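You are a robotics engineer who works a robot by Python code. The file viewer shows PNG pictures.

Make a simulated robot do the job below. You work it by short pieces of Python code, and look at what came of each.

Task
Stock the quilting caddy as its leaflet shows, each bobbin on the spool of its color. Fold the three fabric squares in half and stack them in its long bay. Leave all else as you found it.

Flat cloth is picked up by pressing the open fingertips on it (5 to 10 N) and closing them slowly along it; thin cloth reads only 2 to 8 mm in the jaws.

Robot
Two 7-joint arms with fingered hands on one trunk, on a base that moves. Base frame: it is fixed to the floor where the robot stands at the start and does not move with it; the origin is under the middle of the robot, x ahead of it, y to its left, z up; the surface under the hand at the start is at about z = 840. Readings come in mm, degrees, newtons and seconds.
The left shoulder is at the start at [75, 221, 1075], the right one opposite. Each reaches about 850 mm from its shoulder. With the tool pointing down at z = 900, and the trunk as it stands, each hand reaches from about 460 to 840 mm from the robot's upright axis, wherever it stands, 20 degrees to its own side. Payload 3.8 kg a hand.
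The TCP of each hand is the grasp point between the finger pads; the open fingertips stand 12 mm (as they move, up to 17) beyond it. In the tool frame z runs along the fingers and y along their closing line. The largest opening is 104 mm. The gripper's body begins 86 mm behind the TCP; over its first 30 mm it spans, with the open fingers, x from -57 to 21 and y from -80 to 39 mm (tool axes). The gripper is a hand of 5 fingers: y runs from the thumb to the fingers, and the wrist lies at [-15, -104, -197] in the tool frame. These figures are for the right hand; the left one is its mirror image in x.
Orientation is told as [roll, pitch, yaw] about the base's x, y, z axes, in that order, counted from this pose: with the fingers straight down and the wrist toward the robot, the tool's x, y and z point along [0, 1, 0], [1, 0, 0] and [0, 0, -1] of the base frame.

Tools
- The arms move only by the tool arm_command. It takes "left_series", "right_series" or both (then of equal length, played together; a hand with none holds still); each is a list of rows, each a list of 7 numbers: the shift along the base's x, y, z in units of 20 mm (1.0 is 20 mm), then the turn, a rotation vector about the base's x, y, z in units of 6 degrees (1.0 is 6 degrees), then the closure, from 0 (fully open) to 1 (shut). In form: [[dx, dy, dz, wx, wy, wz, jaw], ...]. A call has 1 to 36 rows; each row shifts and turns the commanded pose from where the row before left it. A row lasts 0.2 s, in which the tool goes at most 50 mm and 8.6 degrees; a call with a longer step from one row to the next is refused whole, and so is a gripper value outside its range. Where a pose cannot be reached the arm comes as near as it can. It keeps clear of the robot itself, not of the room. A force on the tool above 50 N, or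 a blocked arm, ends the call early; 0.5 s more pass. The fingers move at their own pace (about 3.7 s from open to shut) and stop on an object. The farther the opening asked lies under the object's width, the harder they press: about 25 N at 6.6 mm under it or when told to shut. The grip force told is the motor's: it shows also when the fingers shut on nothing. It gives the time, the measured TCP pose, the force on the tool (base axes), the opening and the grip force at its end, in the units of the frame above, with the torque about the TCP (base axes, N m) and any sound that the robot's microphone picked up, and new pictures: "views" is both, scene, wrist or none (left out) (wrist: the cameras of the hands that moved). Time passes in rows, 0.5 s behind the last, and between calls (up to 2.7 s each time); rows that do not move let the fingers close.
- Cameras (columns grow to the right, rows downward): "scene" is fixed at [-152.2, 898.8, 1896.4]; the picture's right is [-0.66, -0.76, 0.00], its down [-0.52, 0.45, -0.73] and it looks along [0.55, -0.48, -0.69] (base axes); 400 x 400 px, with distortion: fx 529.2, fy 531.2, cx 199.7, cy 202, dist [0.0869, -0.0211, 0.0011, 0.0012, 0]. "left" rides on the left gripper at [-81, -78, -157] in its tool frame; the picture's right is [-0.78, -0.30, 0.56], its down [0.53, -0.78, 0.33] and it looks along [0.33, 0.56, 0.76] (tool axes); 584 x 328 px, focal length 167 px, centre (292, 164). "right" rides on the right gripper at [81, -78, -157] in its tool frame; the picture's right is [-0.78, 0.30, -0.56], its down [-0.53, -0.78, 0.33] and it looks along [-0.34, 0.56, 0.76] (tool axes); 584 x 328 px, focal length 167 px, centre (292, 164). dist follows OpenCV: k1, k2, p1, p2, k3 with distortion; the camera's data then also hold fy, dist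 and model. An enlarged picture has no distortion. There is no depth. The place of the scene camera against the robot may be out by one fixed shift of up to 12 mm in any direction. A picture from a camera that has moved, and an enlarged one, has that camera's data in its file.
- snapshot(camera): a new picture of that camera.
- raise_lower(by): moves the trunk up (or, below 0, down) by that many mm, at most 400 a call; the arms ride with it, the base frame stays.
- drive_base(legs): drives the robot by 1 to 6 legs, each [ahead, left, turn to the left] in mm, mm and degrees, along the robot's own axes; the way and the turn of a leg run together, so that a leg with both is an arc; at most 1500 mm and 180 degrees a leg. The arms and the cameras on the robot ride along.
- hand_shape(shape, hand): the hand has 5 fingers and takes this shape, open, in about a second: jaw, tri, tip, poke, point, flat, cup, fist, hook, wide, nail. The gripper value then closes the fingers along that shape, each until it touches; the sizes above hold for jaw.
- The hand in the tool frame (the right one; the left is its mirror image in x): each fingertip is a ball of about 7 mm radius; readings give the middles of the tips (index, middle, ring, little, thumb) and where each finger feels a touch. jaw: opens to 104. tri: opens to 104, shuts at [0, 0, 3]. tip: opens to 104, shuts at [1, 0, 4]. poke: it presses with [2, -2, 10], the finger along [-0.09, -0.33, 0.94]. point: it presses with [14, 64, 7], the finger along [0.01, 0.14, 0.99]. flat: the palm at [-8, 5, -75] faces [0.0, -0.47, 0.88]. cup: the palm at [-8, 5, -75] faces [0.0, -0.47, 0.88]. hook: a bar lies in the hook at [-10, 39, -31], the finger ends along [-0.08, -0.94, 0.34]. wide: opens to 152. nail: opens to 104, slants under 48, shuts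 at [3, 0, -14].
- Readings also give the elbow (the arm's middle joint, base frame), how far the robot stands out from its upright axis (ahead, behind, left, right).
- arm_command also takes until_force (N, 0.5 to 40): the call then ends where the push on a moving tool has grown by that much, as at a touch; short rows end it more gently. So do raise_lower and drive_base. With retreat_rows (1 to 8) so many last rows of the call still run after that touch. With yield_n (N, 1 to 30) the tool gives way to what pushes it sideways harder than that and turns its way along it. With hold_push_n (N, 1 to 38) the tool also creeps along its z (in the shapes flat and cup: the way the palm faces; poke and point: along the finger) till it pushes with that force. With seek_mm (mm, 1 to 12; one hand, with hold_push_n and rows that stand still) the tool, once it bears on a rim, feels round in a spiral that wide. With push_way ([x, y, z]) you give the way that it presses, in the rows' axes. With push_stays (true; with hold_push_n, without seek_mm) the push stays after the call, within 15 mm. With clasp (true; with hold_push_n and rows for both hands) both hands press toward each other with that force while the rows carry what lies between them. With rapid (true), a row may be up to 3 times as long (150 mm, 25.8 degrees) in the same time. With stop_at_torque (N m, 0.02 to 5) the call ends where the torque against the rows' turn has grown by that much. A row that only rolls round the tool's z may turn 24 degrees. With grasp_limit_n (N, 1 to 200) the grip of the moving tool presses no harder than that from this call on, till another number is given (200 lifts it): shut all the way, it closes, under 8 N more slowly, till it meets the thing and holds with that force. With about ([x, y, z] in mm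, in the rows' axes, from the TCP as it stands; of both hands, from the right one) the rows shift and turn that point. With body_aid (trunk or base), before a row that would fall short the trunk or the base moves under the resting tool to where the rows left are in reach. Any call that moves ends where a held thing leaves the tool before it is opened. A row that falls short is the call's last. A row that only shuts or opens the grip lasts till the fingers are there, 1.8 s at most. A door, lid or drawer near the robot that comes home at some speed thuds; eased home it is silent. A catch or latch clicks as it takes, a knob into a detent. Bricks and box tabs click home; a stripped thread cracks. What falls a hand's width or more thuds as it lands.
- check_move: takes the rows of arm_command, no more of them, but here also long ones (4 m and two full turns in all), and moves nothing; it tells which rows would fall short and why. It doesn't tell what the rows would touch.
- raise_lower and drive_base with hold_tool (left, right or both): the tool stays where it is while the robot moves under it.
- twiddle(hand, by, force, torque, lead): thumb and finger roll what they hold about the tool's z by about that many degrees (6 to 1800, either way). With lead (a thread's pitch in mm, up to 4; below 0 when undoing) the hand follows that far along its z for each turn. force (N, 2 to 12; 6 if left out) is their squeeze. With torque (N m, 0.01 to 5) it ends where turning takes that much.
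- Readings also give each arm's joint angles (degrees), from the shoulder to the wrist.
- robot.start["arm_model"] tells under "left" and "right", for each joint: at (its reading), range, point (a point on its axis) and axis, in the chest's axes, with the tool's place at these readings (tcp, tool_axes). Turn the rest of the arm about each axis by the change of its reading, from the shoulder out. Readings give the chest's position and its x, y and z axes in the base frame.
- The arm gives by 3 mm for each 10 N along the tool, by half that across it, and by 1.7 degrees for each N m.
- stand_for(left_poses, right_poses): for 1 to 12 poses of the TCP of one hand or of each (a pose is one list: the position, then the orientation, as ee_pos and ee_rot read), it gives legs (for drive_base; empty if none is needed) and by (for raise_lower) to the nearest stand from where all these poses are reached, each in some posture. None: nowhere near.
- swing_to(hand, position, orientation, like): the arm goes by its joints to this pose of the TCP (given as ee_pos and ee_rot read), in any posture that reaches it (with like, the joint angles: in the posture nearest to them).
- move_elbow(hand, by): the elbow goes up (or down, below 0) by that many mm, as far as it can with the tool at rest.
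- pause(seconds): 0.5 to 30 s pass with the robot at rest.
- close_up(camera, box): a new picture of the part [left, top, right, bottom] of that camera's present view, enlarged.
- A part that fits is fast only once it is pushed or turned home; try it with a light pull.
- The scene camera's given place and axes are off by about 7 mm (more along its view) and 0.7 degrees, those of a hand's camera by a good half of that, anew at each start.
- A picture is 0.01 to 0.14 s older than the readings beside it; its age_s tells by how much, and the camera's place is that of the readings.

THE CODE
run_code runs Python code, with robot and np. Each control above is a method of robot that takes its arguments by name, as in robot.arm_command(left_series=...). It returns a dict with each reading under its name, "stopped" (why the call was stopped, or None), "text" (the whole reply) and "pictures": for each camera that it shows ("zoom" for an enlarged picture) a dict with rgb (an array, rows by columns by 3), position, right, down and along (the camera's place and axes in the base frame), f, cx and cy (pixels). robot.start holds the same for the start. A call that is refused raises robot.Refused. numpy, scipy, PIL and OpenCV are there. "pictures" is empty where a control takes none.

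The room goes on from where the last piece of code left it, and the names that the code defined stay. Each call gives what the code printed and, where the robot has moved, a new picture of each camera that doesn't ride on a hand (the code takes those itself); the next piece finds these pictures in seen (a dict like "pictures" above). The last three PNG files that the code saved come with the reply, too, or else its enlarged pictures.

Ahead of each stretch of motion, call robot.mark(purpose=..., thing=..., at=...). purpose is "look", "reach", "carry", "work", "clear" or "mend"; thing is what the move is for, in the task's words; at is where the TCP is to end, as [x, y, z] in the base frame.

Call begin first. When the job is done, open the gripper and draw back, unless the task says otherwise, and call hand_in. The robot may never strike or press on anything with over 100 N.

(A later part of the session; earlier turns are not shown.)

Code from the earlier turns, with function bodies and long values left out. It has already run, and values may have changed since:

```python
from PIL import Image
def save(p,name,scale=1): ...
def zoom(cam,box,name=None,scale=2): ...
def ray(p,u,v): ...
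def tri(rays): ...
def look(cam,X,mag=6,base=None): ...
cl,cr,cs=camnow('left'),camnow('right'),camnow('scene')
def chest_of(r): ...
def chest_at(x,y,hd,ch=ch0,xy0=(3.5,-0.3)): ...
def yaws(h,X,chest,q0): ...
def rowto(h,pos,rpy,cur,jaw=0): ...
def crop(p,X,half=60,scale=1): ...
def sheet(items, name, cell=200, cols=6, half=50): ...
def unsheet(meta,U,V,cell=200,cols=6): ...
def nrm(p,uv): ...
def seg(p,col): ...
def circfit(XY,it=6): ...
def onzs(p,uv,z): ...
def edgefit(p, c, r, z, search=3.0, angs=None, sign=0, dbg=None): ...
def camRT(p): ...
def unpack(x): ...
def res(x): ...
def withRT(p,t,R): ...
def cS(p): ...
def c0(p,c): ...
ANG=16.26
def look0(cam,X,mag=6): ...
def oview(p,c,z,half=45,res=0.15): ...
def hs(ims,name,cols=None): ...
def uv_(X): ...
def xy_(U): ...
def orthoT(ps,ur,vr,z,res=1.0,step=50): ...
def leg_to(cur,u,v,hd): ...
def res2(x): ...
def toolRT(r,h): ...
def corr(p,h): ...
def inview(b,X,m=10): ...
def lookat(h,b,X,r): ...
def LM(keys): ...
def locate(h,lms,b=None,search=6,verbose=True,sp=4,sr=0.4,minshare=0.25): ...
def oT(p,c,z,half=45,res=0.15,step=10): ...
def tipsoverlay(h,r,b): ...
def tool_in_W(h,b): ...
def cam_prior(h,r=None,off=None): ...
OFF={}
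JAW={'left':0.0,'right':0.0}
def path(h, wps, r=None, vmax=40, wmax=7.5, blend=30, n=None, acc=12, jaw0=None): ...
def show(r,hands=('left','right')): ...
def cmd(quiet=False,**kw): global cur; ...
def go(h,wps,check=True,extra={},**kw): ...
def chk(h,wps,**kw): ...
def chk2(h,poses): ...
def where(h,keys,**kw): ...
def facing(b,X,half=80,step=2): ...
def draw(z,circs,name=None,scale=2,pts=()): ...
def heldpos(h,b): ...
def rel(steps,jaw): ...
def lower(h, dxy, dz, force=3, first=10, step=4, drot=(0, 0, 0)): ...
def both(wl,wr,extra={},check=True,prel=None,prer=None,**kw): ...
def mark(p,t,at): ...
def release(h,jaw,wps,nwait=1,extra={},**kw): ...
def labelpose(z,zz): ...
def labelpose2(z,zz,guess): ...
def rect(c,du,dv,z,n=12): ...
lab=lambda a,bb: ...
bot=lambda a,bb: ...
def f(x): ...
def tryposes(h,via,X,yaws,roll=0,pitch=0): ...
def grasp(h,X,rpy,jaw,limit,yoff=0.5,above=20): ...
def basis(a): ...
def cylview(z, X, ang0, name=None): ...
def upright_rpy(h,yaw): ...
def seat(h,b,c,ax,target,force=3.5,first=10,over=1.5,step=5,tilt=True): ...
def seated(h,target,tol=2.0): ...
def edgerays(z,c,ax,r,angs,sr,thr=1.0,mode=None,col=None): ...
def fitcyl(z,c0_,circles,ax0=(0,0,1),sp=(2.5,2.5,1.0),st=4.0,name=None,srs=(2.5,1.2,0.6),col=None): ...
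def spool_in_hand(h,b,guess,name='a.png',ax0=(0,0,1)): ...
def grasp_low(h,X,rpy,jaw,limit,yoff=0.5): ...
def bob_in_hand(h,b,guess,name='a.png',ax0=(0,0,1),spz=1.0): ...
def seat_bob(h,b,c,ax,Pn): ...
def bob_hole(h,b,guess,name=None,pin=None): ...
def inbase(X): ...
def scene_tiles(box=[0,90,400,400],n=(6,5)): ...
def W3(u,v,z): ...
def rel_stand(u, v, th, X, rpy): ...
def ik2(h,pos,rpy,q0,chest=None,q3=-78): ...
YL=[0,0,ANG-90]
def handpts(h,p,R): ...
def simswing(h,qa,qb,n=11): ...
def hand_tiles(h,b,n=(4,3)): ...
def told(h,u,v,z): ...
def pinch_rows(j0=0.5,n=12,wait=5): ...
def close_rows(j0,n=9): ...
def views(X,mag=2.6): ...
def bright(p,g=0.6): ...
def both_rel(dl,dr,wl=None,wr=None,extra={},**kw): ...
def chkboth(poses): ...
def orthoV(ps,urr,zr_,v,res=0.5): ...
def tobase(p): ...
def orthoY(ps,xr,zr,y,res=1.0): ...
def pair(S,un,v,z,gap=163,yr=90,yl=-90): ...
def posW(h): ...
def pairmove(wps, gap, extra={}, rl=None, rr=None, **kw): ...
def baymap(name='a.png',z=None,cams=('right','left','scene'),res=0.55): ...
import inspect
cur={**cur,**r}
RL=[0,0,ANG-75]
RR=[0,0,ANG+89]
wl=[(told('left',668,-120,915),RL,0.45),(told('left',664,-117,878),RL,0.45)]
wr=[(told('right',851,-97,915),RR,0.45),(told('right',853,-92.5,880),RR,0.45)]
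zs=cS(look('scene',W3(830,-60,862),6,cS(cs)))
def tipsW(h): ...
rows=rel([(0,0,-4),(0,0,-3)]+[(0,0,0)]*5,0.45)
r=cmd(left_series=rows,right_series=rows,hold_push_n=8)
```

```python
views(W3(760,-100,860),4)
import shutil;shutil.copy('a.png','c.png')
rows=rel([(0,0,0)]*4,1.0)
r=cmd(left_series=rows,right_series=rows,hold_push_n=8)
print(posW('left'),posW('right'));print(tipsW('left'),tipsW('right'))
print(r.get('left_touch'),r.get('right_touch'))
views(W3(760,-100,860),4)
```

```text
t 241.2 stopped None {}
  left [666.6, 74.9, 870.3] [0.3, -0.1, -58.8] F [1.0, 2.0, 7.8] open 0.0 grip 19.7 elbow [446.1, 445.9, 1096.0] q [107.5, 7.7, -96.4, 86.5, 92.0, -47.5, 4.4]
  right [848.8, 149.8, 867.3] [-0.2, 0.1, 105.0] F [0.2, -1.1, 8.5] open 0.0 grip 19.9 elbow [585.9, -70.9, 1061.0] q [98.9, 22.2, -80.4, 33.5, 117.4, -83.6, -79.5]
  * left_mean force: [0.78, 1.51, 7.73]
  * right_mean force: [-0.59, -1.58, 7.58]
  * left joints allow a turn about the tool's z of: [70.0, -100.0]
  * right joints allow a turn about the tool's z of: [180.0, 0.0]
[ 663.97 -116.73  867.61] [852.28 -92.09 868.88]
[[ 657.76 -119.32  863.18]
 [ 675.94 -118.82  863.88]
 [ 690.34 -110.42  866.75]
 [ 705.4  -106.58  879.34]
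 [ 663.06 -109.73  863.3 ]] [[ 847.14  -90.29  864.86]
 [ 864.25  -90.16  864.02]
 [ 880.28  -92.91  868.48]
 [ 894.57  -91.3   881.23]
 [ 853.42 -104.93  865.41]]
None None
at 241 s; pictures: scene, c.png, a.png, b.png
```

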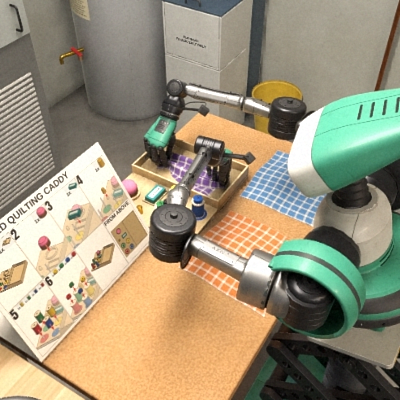

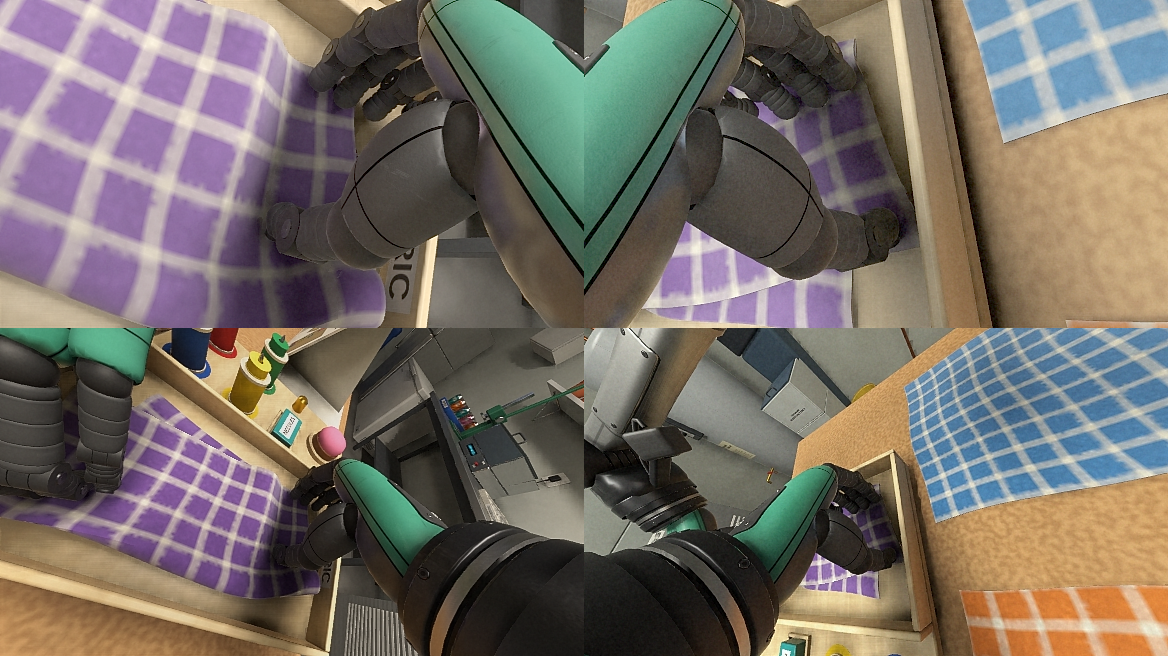

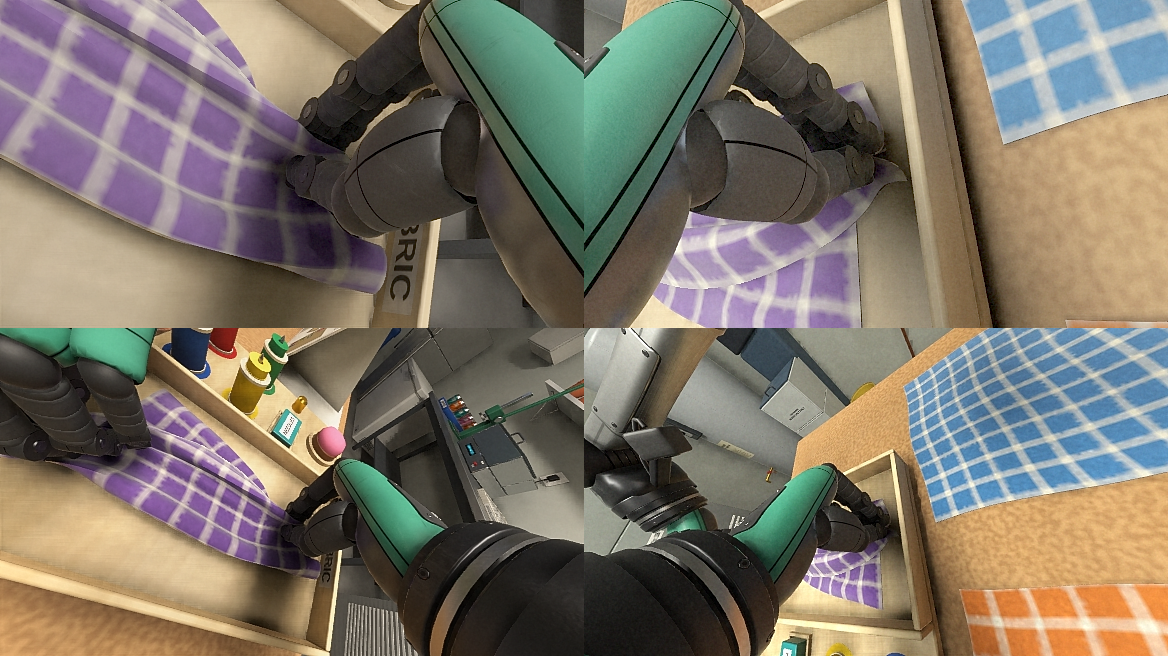

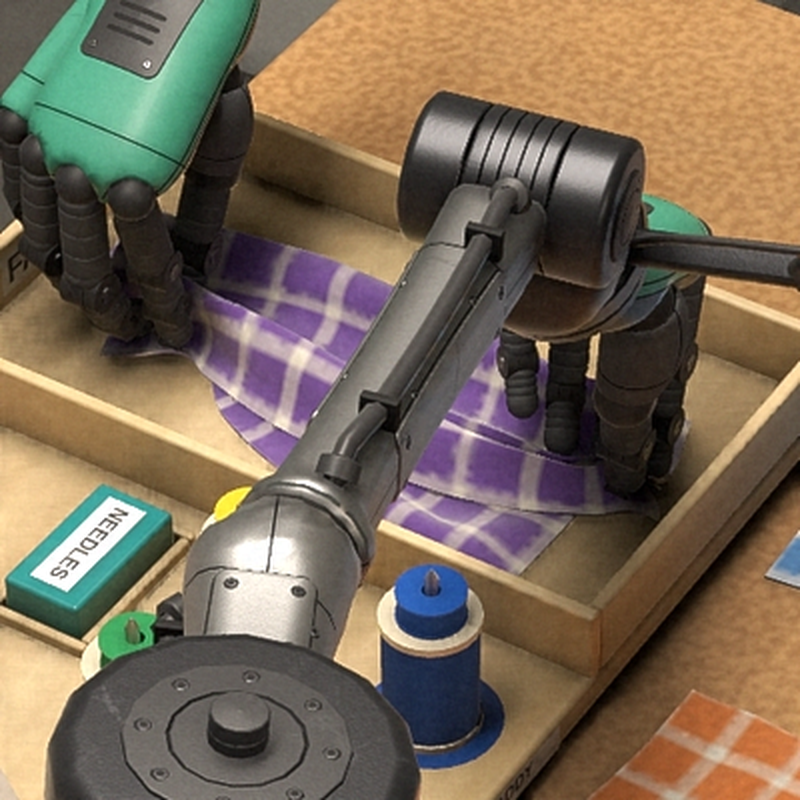

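```python
mark('mend','purple fabric square',W3(668,-100,960))
wl=[(told('left',664,-117,885),RL),(told('left',668,-105,960),[0,0,ANG-83])]
wr=[(told('right',852,-92,886),RR),(told('right',856,-96,960),[0,0,ANG+81])]
r=both(wl,wr,vmax=14,acc=2.5,blend=10)
views(W3(760,-100,900),4)
```

```text
t 244.5 stopped None {}
  left [666.9, 87.1, 958.5] [-0.2, 0.2, -66.4] F [0.0, 0.4, 0.1] open 0.0 grip 19.8 elbow [441.9, 450.1, 1121.0] q [111.4, 8.6, -86.7, 82.5, 103.6, -59.2, -9.6]
  right [854.3, 147.5, 952.9] [0.0, 0.0, 97.7] F [-0.2, -0.1, -0.2] open 0.0 grip 19.4 elbow [585.2, -83.9, 1096.1] q [105.8, 24.8, -77.5, 37.8, 114.9, -86.0, -67.0]
  * left joints allow a turn about the tool's z of: [60.0, -130.0]
  * right joints allow a turn about the tool's z of: [170.0, -10.0]
at 245 s; pictures: scene, a.png, b.png
```

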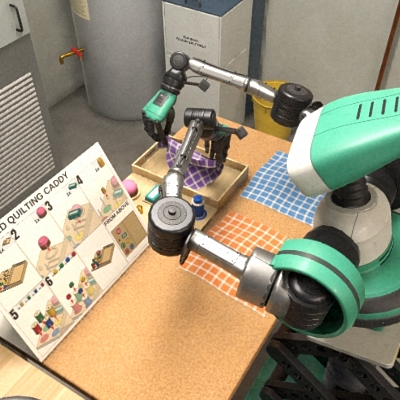

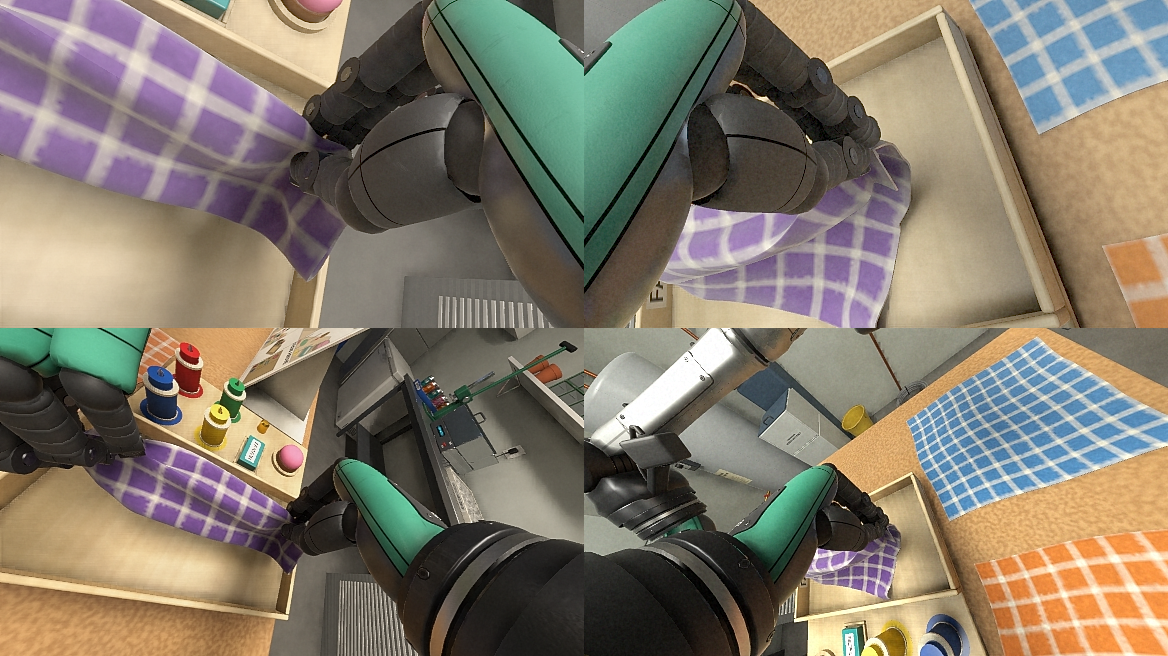

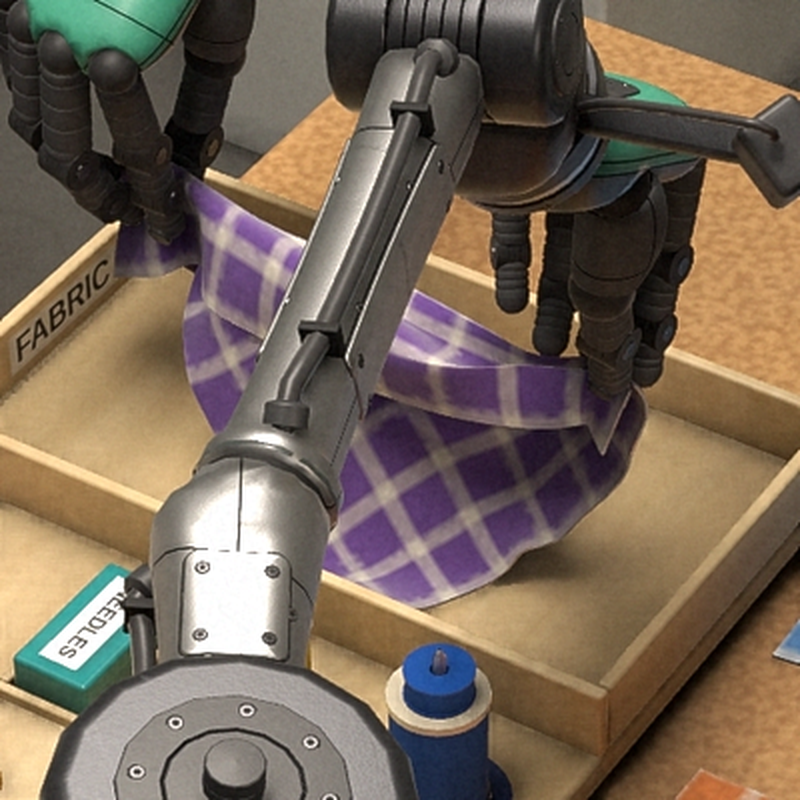

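```python
zs=cS(look('scene',W3(840,-90,925),6,cS(cs)));save(zs,'a.png',2)
bR=cam_prior('right');bL=cam_prior('left')
i1=np.asarray(lookat('right',bR,W3(865,-100,930),45)['rgb'])
i2=np.asarray(lookat('right',bR,W3(780,-100,920),70)['rgb'])
i3=np.asarray(lookat('left',bL,W3(780,-70,890),70)['rgb'])
i4=np.asarray(lookat('left',bL,W3(690,-100,920),50)['rgb'])
hs([(255*(i/255.)**0.65).astype(np.uint8) for i in (i1,i2,i3,i4)],'b.png',2)
```

```text
at 245 s; pictures: a.png, b.png
```

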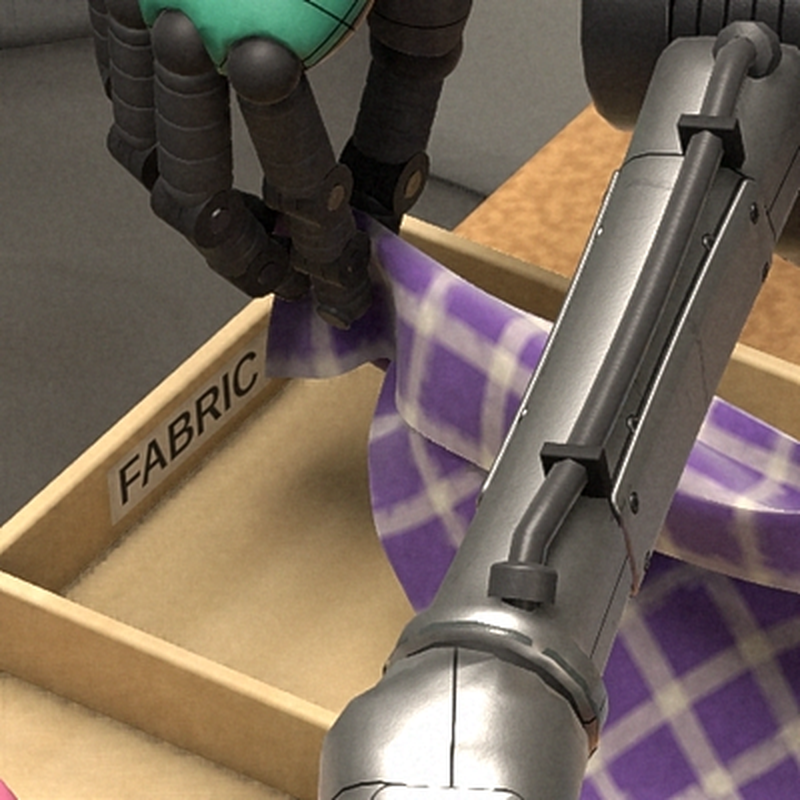

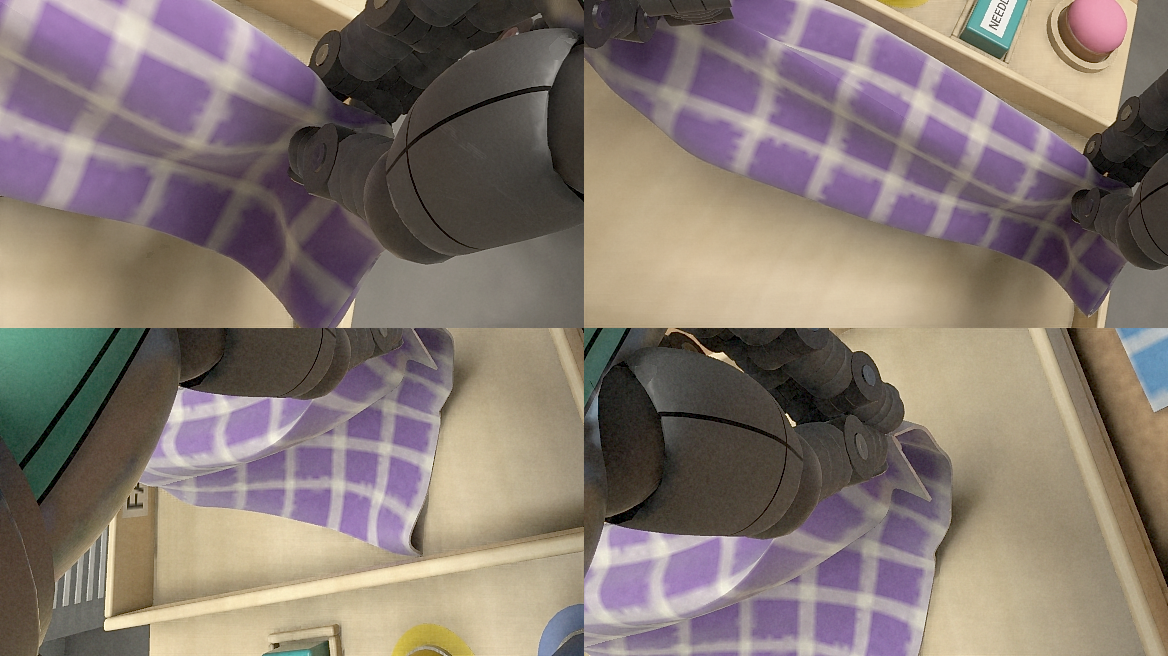

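```python
mark('mend','purple fabric square',W3(672,-105,1085))
wl=[(told('left',672,-105,1085),YL)]
wr=[(told('right',850,-105,1080),[0,0,ANG+73])]
r=both(wl,wr,vmax=25,acc=6,blend=10)
print(posW('left'),posW('right'))
views(W3(760,-100,990),2.8)
```

```text
t 247.0 stopped None {}
  left [671.3, 88.7, 1086.2] [-0.1, 0.0, -73.7] F [0.1, 0.6, 0.0] open 0.0 grip 19.7 elbow [440.1, 414.2, 1170.0] q [121.2, 1.8, -77.2, 65.0, 115.6, -75.0, -22.3]
  right [850.8, 136.1, 1077.3] [0.2, -0.2, 89.0] F [0.3, -0.6, 0.0] open 0.0 grip 20.4 elbow [575.1, -72.2, 1155.9] q [119.0, 21.8, -77.5, 30.6, 114.7, -93.0, -56.4]
  * left joints allow a turn about the tool's z of: [40.0, -120.0]
  * right joints allow a turn about the tool's z of: [130.0, 0.0]
[ 672.35 -104.79 1083.51] [ 850.37 -105.81 1078.88]
at 248 s; pictures: scene, a.png, b.png
```

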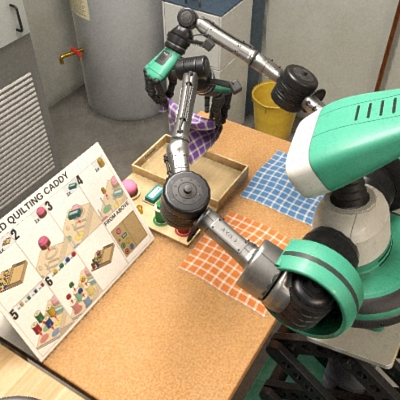

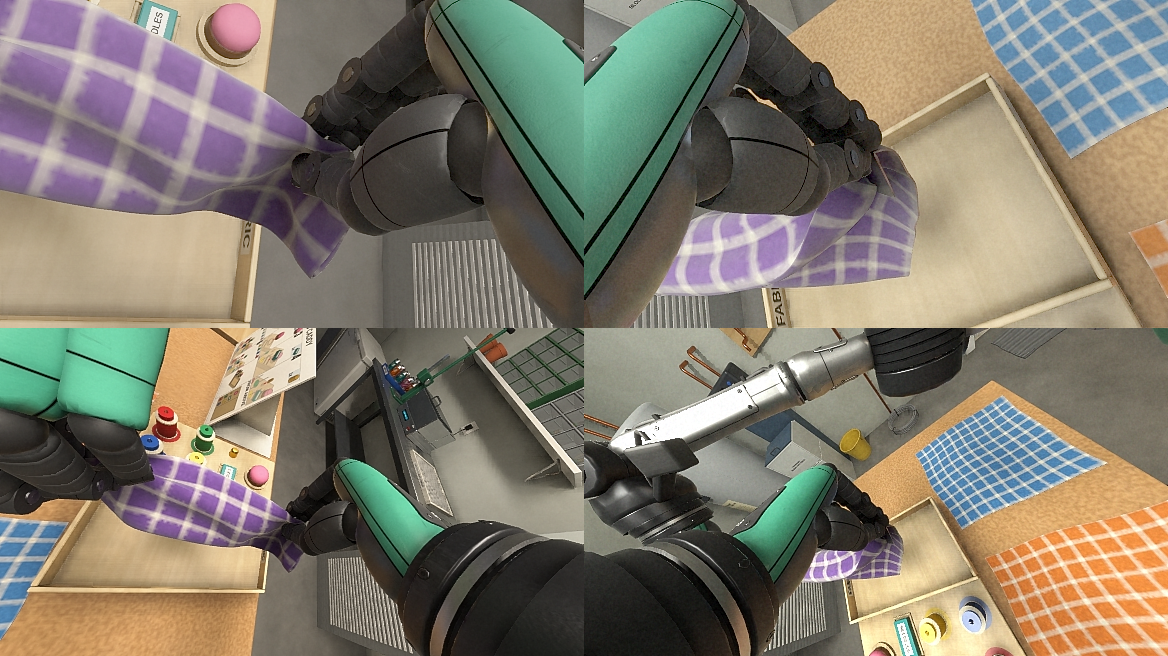

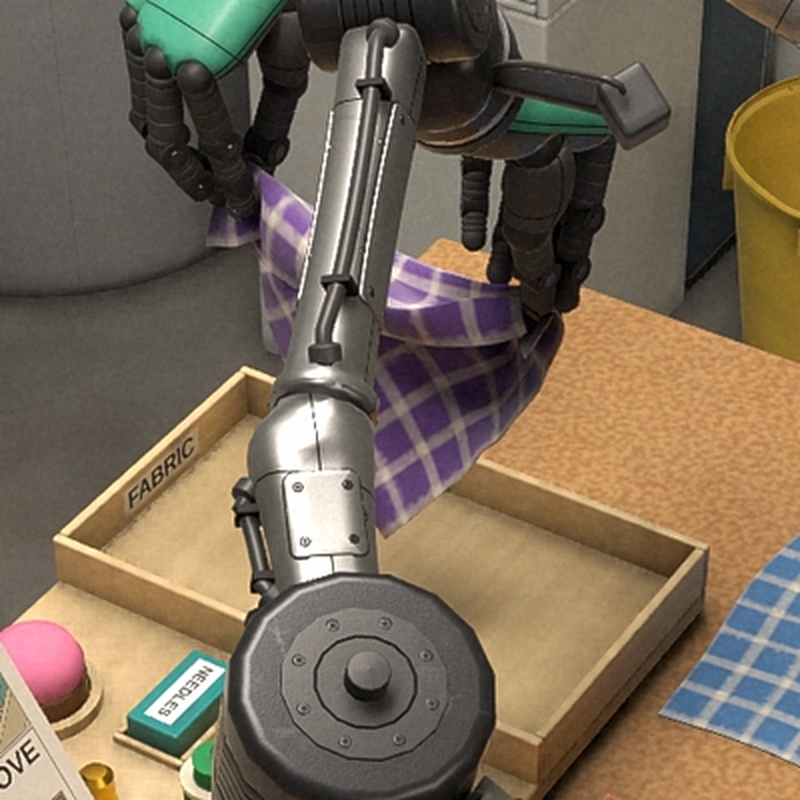

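```python
mark('mend','purple fabric square',W3(668,-112,1160))
wl=[(told('left',670,-112,1140),YL,1.0)]
wr=[(told('right',842,-112,1058),[0,0,ANG+75],1.0)]
L=path('left',wl,n=5,vmax=20,acc=8);R_=path('right',wr,n=5,vmax=20,acc=8)
L+=rel([(0,0,0)]+[(-0.5,-0.15,4)]*5+[(0,0,0)]*2,1.0)
R_+=rel([(0,0,0)]*8,0.4)
print(robot.check_move(left_series=L,right_series=R_)['text'][:300])
r=cmd(left_series=L,right_series=R_)
print(posW('left'),posW('right'))
views(W3(720,-110,1010),2.6)
```

```text
every row is in reach
left fingertips at the last pose, as now bent (base frame): [[662.0, 78.0, 1160.0], [681.0, 79.0, 1160.0], [695.0, 88.0, 1163.0], [710.0, 92.0, 1176.0], [669.0, 87.0, 1161.0]]
right fingertips at the last pose, as now bent (base frame): [[838.0, 130.0, 1053.0], [855.0, 130.0, 1
t 251.4 stopped None {}
  left [668.7, 80.4, 1164.0] [-0.2, 0.1, -74.2] F [0.3, 0.2, 0.0] open 0.0 grip 19.4 elbow [421.9, 372.0, 1224.2] q [132.6, -5.0, -81.0, 49.1, 127.6, -80.7, -27.7]
  right [844.3, 128.0, 1057.2] [0.0, 0.1, 91.2] F [-0.1, 0.0, 0.1] open 60.9 grip 0.1 elbow [576.9, -100.0, 1143.1] q [115.5, 27.4, -76.9, 40.1, 114.8, -91.1, -55.9]
  * left_mean force: [0.22, 0.37, -0.02]
  * right_mean force: [-0.05, -0.04, 0.01]
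  * left joints allow a turn about the tool's z of: [20.0, -90.0]
  * right joints allow a turn about the tool's z of: [50.0, -10.0]
[ 667.53 -112.03 1161.31] [ 841.86 -111.76 1058.78]
at 254 s; pictures: scene, a.png, b.png
```

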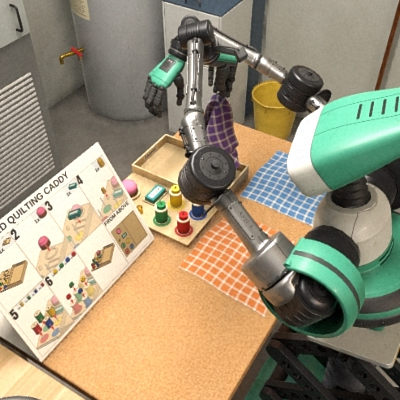

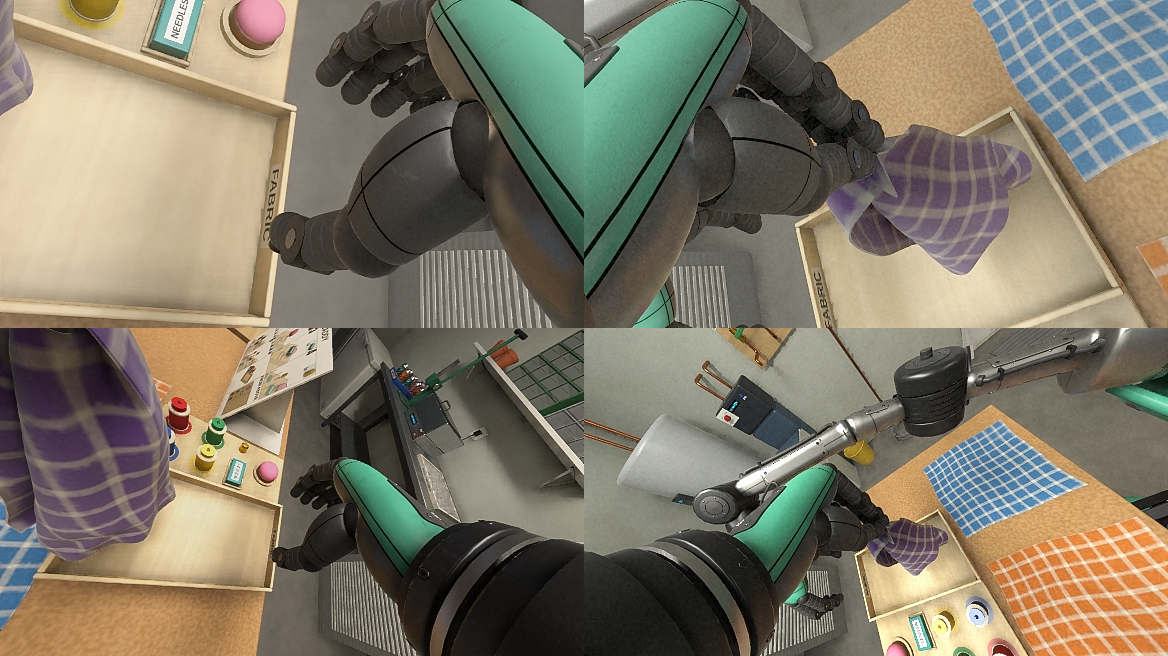

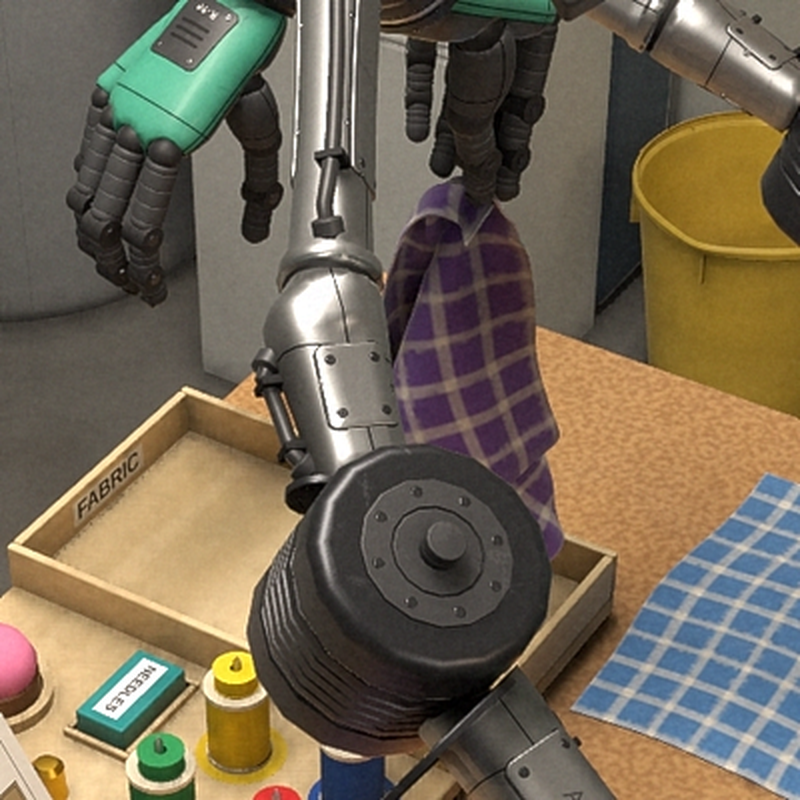

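```python
bR=cam_prior('right');bL=cam_prior('left')
zr=withRT(zoom('right',[0,0,292,260]),*camRT(bR))
print(zr['rgb'].shape)
g=lambda i:(255*(np.asarray(i)/255.)**0.65).astype(np.uint8)
Image.fromarray(g(zr['rgb'])).resize((zr['rgb'].shape[1]*2,zr['rgb'].shape[0]*2),Image.LANCZOS).save('a.png')
zl=lookat('left',bL,W3(670,-112,1000),85)
Image.fromarray(g(zl['rgb'])).resize((1168,656),Image.LANCZOS).save('b.png')
zs=cS(look('scene',W3(680,-110,1020),3.4,cS(cs)));save(zs,'c.png',2)
print(uv_(np.array(bR['position'])),uv_(np.array(bL['position'])))
```

```text
(328, 584, 3)
[ 744.54 -168.97 1215.29] [ 584.64  -34.17 1325.93]
at 256 s; pictures: a.png, b.png, c.png
```

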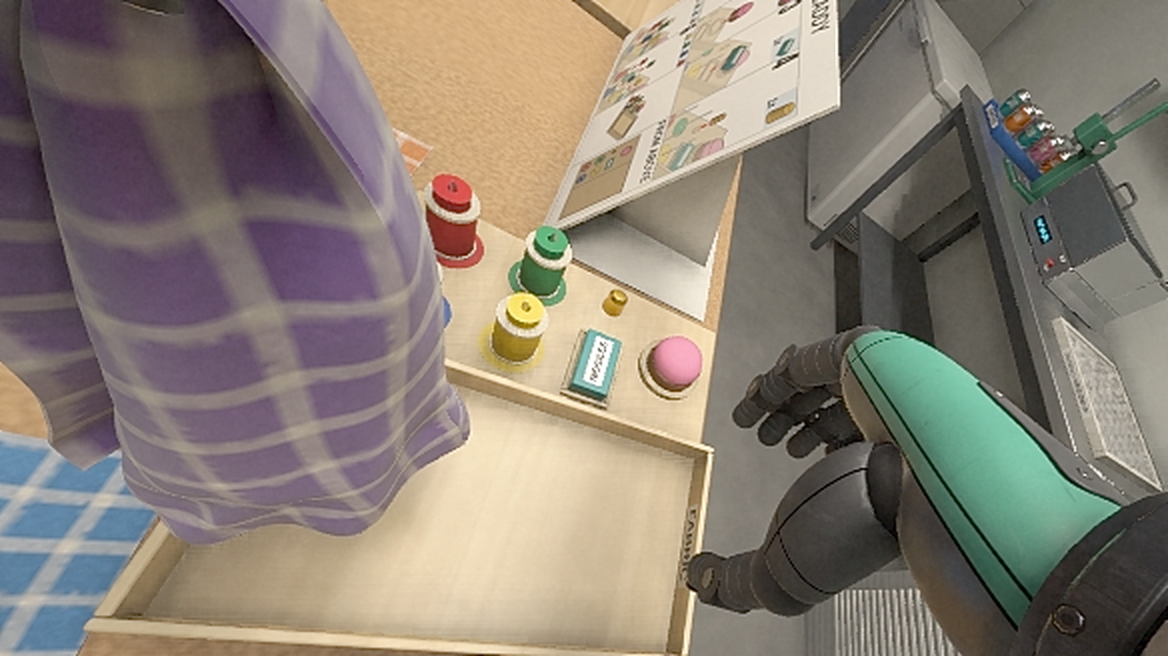

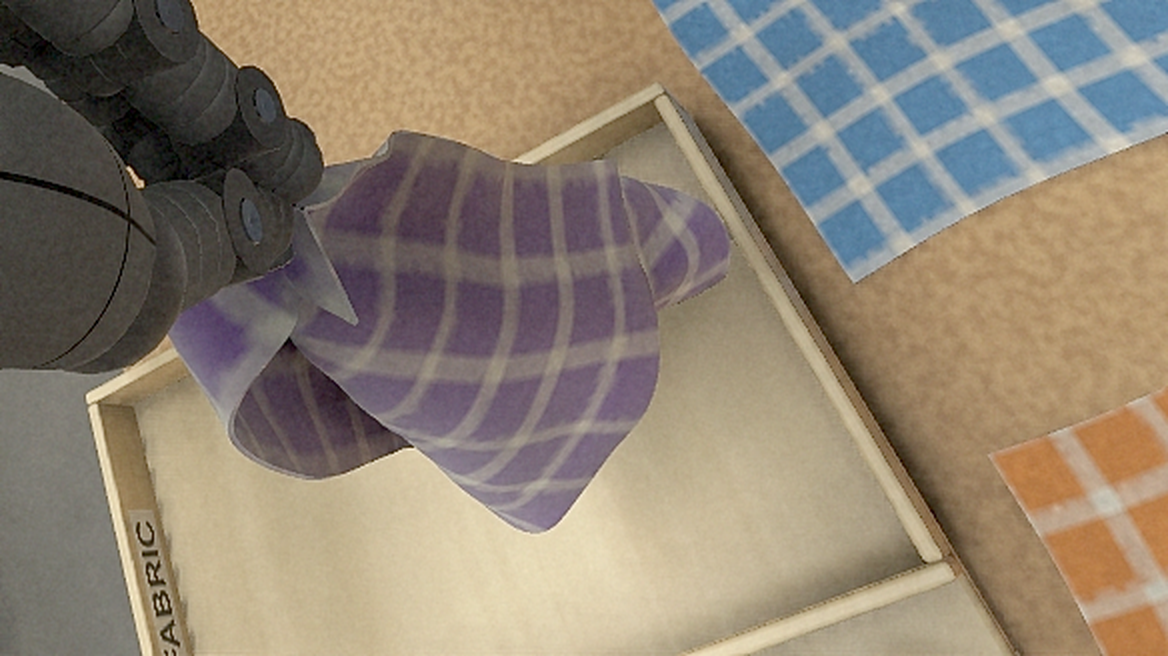

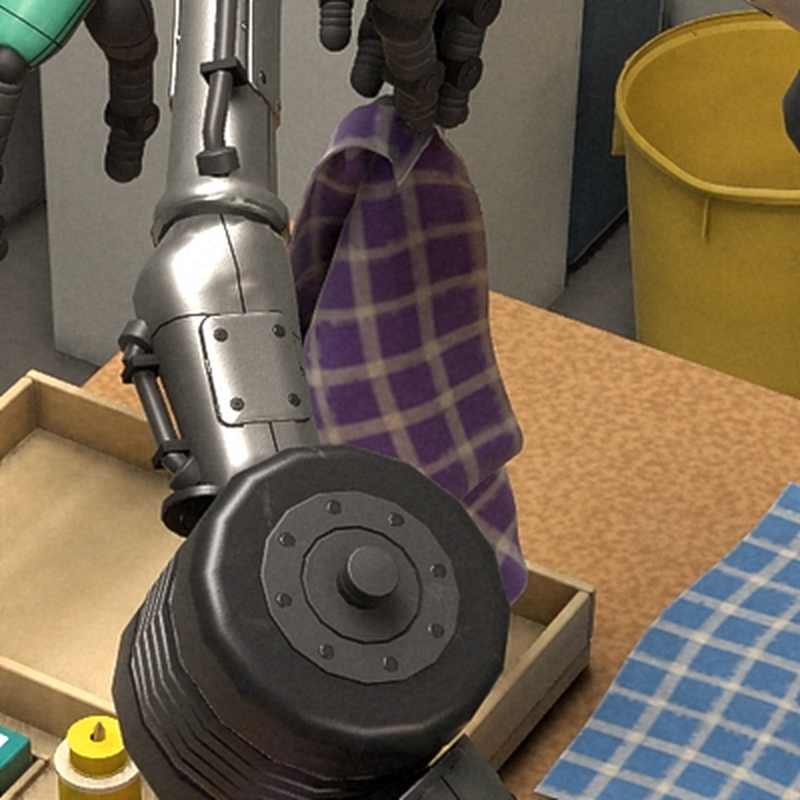

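```python
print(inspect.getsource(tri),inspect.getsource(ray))
def T2(*a):
    o=tri([ray(p,x/2,y/2) for p,x,y in a]);print(uv_(o[0]) if isinstance(o,tuple) else uv_(o), o[1:] if isinstance(o,tuple) else '')
T2((zr,85,468),(zl,615,160))
T2((zr,468,430),(zl,545,532))
T2((zr,190,545),(zl,730,240))
T2((zs,520,445),(zl,615,160))
T2((zs,520,590),(zl,730,240))
T2((zs,400,185),(zl,355,322))
zr2=lookat('right',bR,W3(670,-115,930),70)
Image.fromarray(g(zr2['rgb'])).resize((1168,656),Image.LANCZOS).save('a.png')
zl2=lookat('left',bL,W3(670,-112,960),75)
Image.fromarray(g(zl2['rgb'])).resize((1168,656),Image.LANCZOS).save('b.png')
```

```text
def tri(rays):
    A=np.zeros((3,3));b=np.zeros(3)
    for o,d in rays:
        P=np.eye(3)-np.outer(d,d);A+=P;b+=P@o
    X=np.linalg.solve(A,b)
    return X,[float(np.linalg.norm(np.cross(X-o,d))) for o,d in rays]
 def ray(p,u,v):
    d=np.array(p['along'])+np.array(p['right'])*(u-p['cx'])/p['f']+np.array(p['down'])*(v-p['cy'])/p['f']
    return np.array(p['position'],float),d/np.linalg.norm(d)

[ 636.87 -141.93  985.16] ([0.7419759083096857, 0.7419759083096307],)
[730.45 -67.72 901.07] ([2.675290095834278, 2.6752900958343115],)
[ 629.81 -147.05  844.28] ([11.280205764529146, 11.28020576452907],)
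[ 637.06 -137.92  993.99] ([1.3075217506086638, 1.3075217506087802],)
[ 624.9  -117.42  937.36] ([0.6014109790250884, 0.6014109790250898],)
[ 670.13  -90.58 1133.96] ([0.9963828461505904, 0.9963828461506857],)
at 256 s; pictures: a.png, b.png
```

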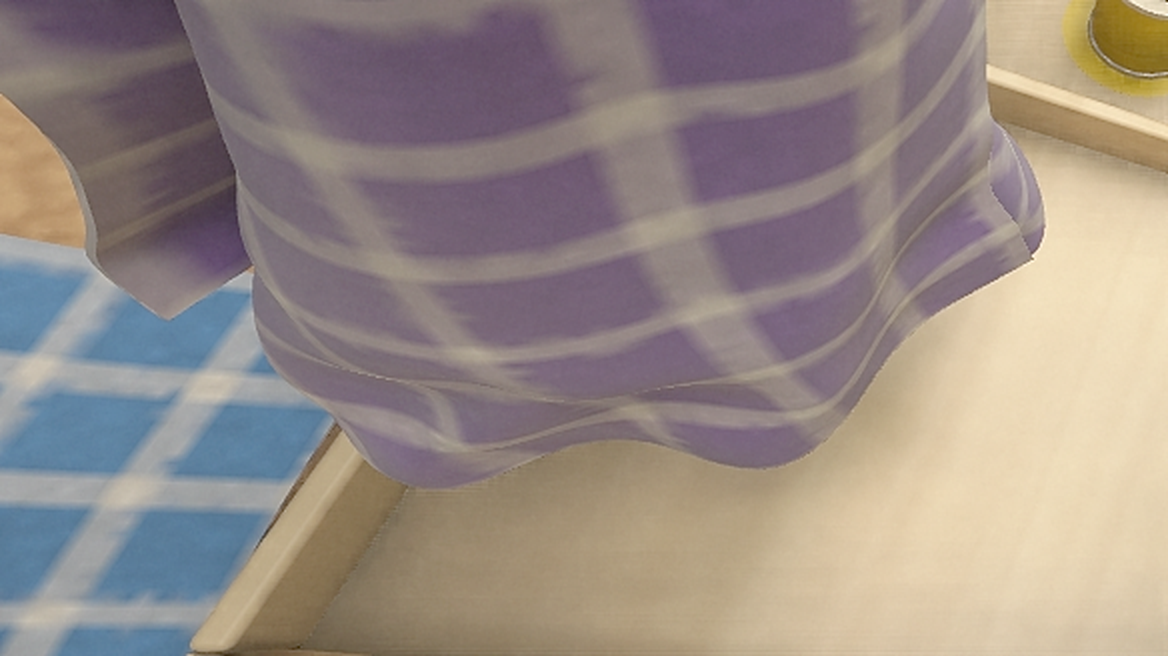

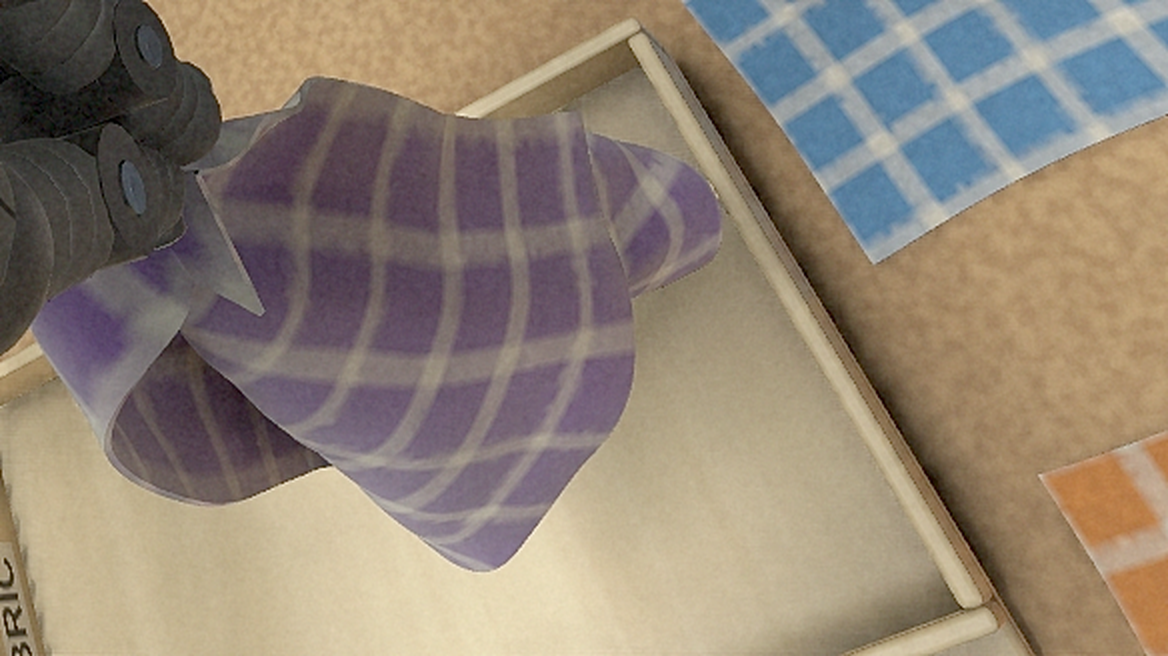

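```python
C4=W3(640,-135,1000)
zr=lookat('right',bR,C4,40);zl=lookat('left',bL,C4,45);zs=cS(look('scene',C4,6,cS(cs)))
def gsave(z,name,k=2,step=50):
    im=Image.fromarray(g(z['rgb'])).resize((z['rgb'].shape[1]*k,z['rgb'].shape[0]*k),Image.LANCZOS);im.save(name)
gsave(zr,'a.png');gsave(zl,'b.png');gsave(zs,'c.png')
```

```text
at 256 s; pictures: a.png, b.png, c.png
```

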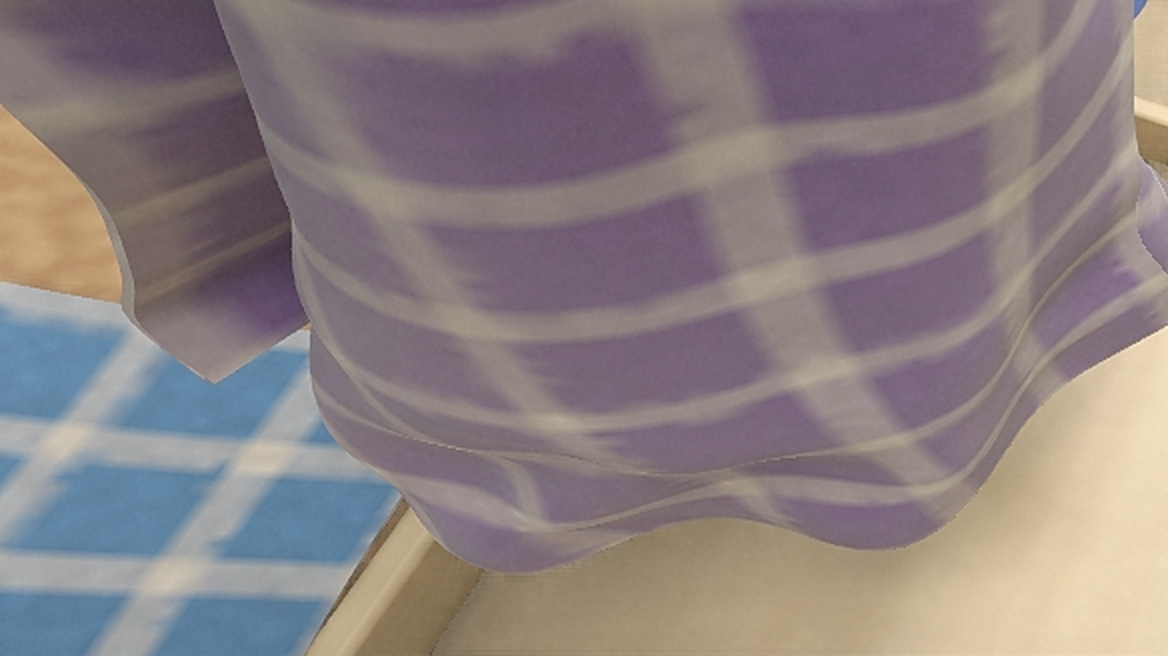

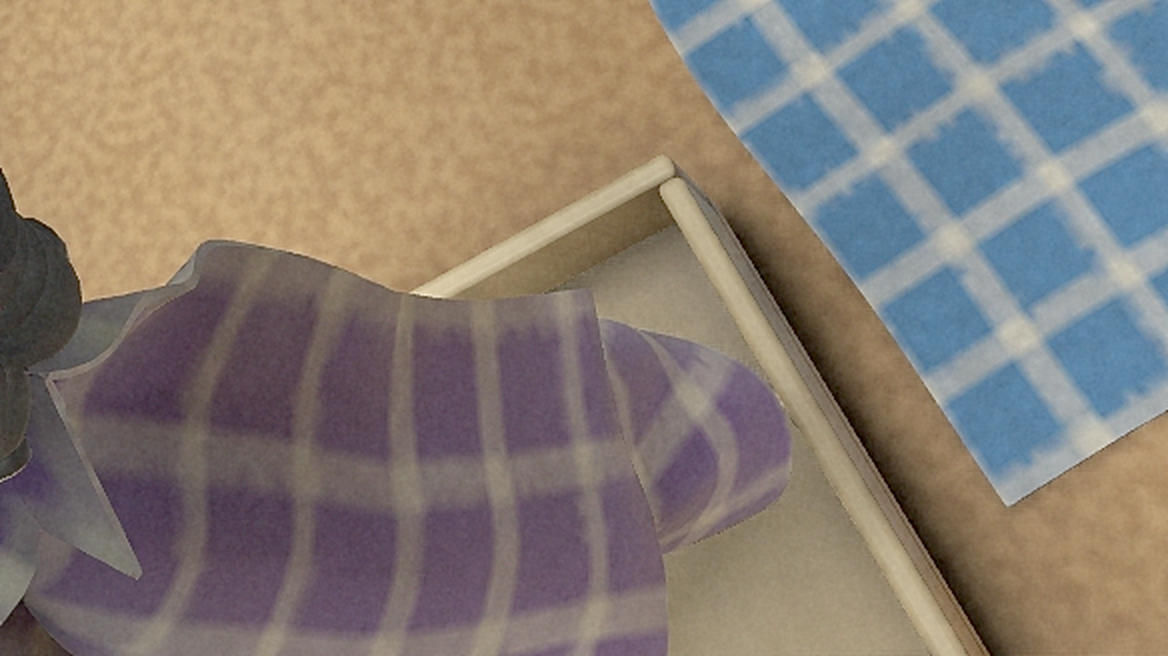

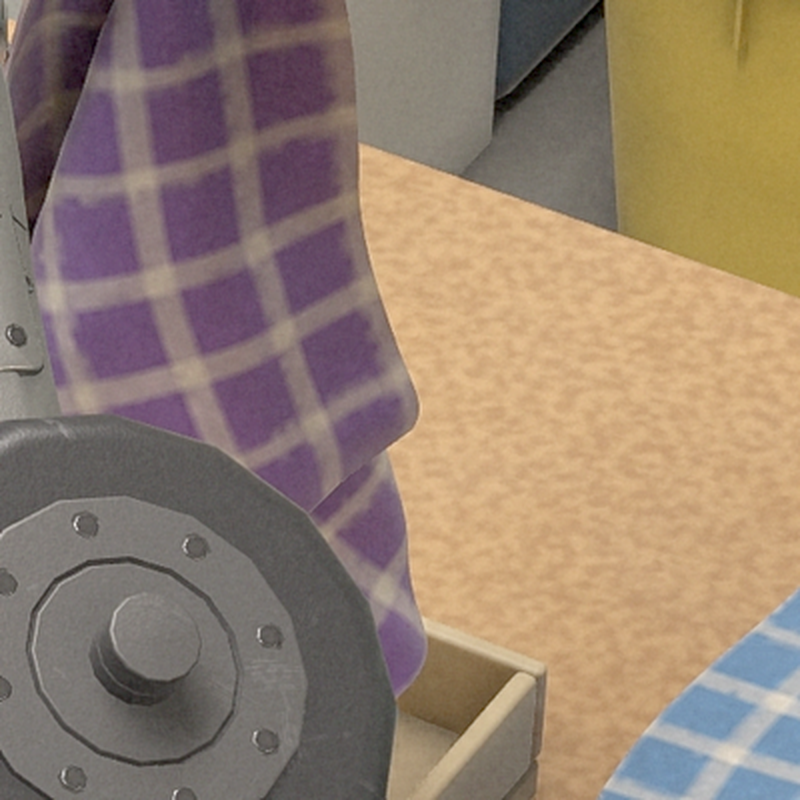

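```python
print('crease');T2((zr,135,315),(zl,595,290),(zs,415,425))
print('edge1');T2((zr,133,303),(zl,570,293),(zs,403,378))
print('edge2');T2((zr,110,222),(zl,482,300),(zs,370,292))
print('edge3');T2((zr,42,135),(zl,408,295),(zs,357,205))
print('row1');T2((zl,588,458),(zs,315,425));T2((zl,497,468),(zs,287,337));T2((zl,403,487),(zs,262,252))
print('row2');T2((zl,595,610),(zs,228,465));T2((zl,493,620),(zs,192,375));T2((zl,395,638),(zs,163,283))
print('lobe');T2((zl,700,400),(zs,385,590))
o,d=ray(zr,213/2,380/2)
for z in (995,985,975,965):print('corner',uv_(o+d*(z-o[2])/d[2]))
for px in ((293,230),(312,380),(240,80),(480,570)):
    o,d=ray(zr,px[0]/2,px[1]/2);print(px,[uv_(o+d*(z-o[2])/d[2]) for z in (1040,1000,960,930)])
```

```text
crease
[ 634.54 -137.14  994.71] ([2.884713177318022, 1.020620891414371, 3.155965104308543],)
edge1
[ 638.04 -136.75 1005.31] ([2.4301263786787564, 0.9861562725129469, 2.736329434736695],)
edge2
[ 645.73 -133.35 1029.77] ([2.4573169782774342, 0.6292874642718665, 3.0708508317334267],)
edge3
[ 650.24 -131.69 1052.67] ([1.6561573705598405, 0.5220038836371098, 2.1244498530188944],)
row1
[ 648.66 -112.09 1003.29] ([1.4398131589035152, 1.4398131589034546],)
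[ 656.83 -111.45 1025.42] ([1.1271295969421542, 1.1271295969420512],)
[ 664.06 -109.57 1047.62] ([0.23024842668531317, 0.23024842668525733],)
row2
[ 659.51  -92.13 1000.45] ([1.7876463947709675, 1.7876463947711296],)
[ 669.62  -93.08 1021.08] ([2.2081488623390984, 2.2081488623389394],)
[ 677.2   -92.08 1044.24] ([2.1820815242067804, 2.1820815242066125],)
lobe
[ 635.7  -125.15  951.43] ([0.9051238618437238, 0.9051238618435365],)
corner [ 640.97 -144.17  995.  ]
corner [ 636.27 -143.04  985.  ]
corner [ 631.57 -141.92  975.  ]
corner [ 626.87 -140.79  965.  ]
(293, 230) [array([ 659.43, -133.59, 1040.  ]), array([ 640.01, -125.52, 1000.  ]), array([ 620.59, -117.44,  960.  ]), array([ 606.03, -111.39,  930.  ])]
(312, 380) [array([ 667.82, -147.67, 1040.  ]), array([ 650.31, -142.81, 1000.  ]), array([ 632.8 , -137.94,  960.  ]), array([ 619.67, -134.3 ,  930.  ])]
(240, 80) [array([ 648.76, -119.75, 1040.  ]), array([ 626.9 , -108.52, 1000.  ]), array([605.04, -97.28, 960.  ]), array([588.65, -88.86, 930.  ])]
(480, 570) [array([ 687.07, -163.01, 1040.  ]), array([ 673.96, -161.65, 1000.  ]), array([ 660.84, -160.29,  960.  ]), array([ 651.01, -159.27,  930.  ])]
at 256 s; pictures: none, as the robot has not moved
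```

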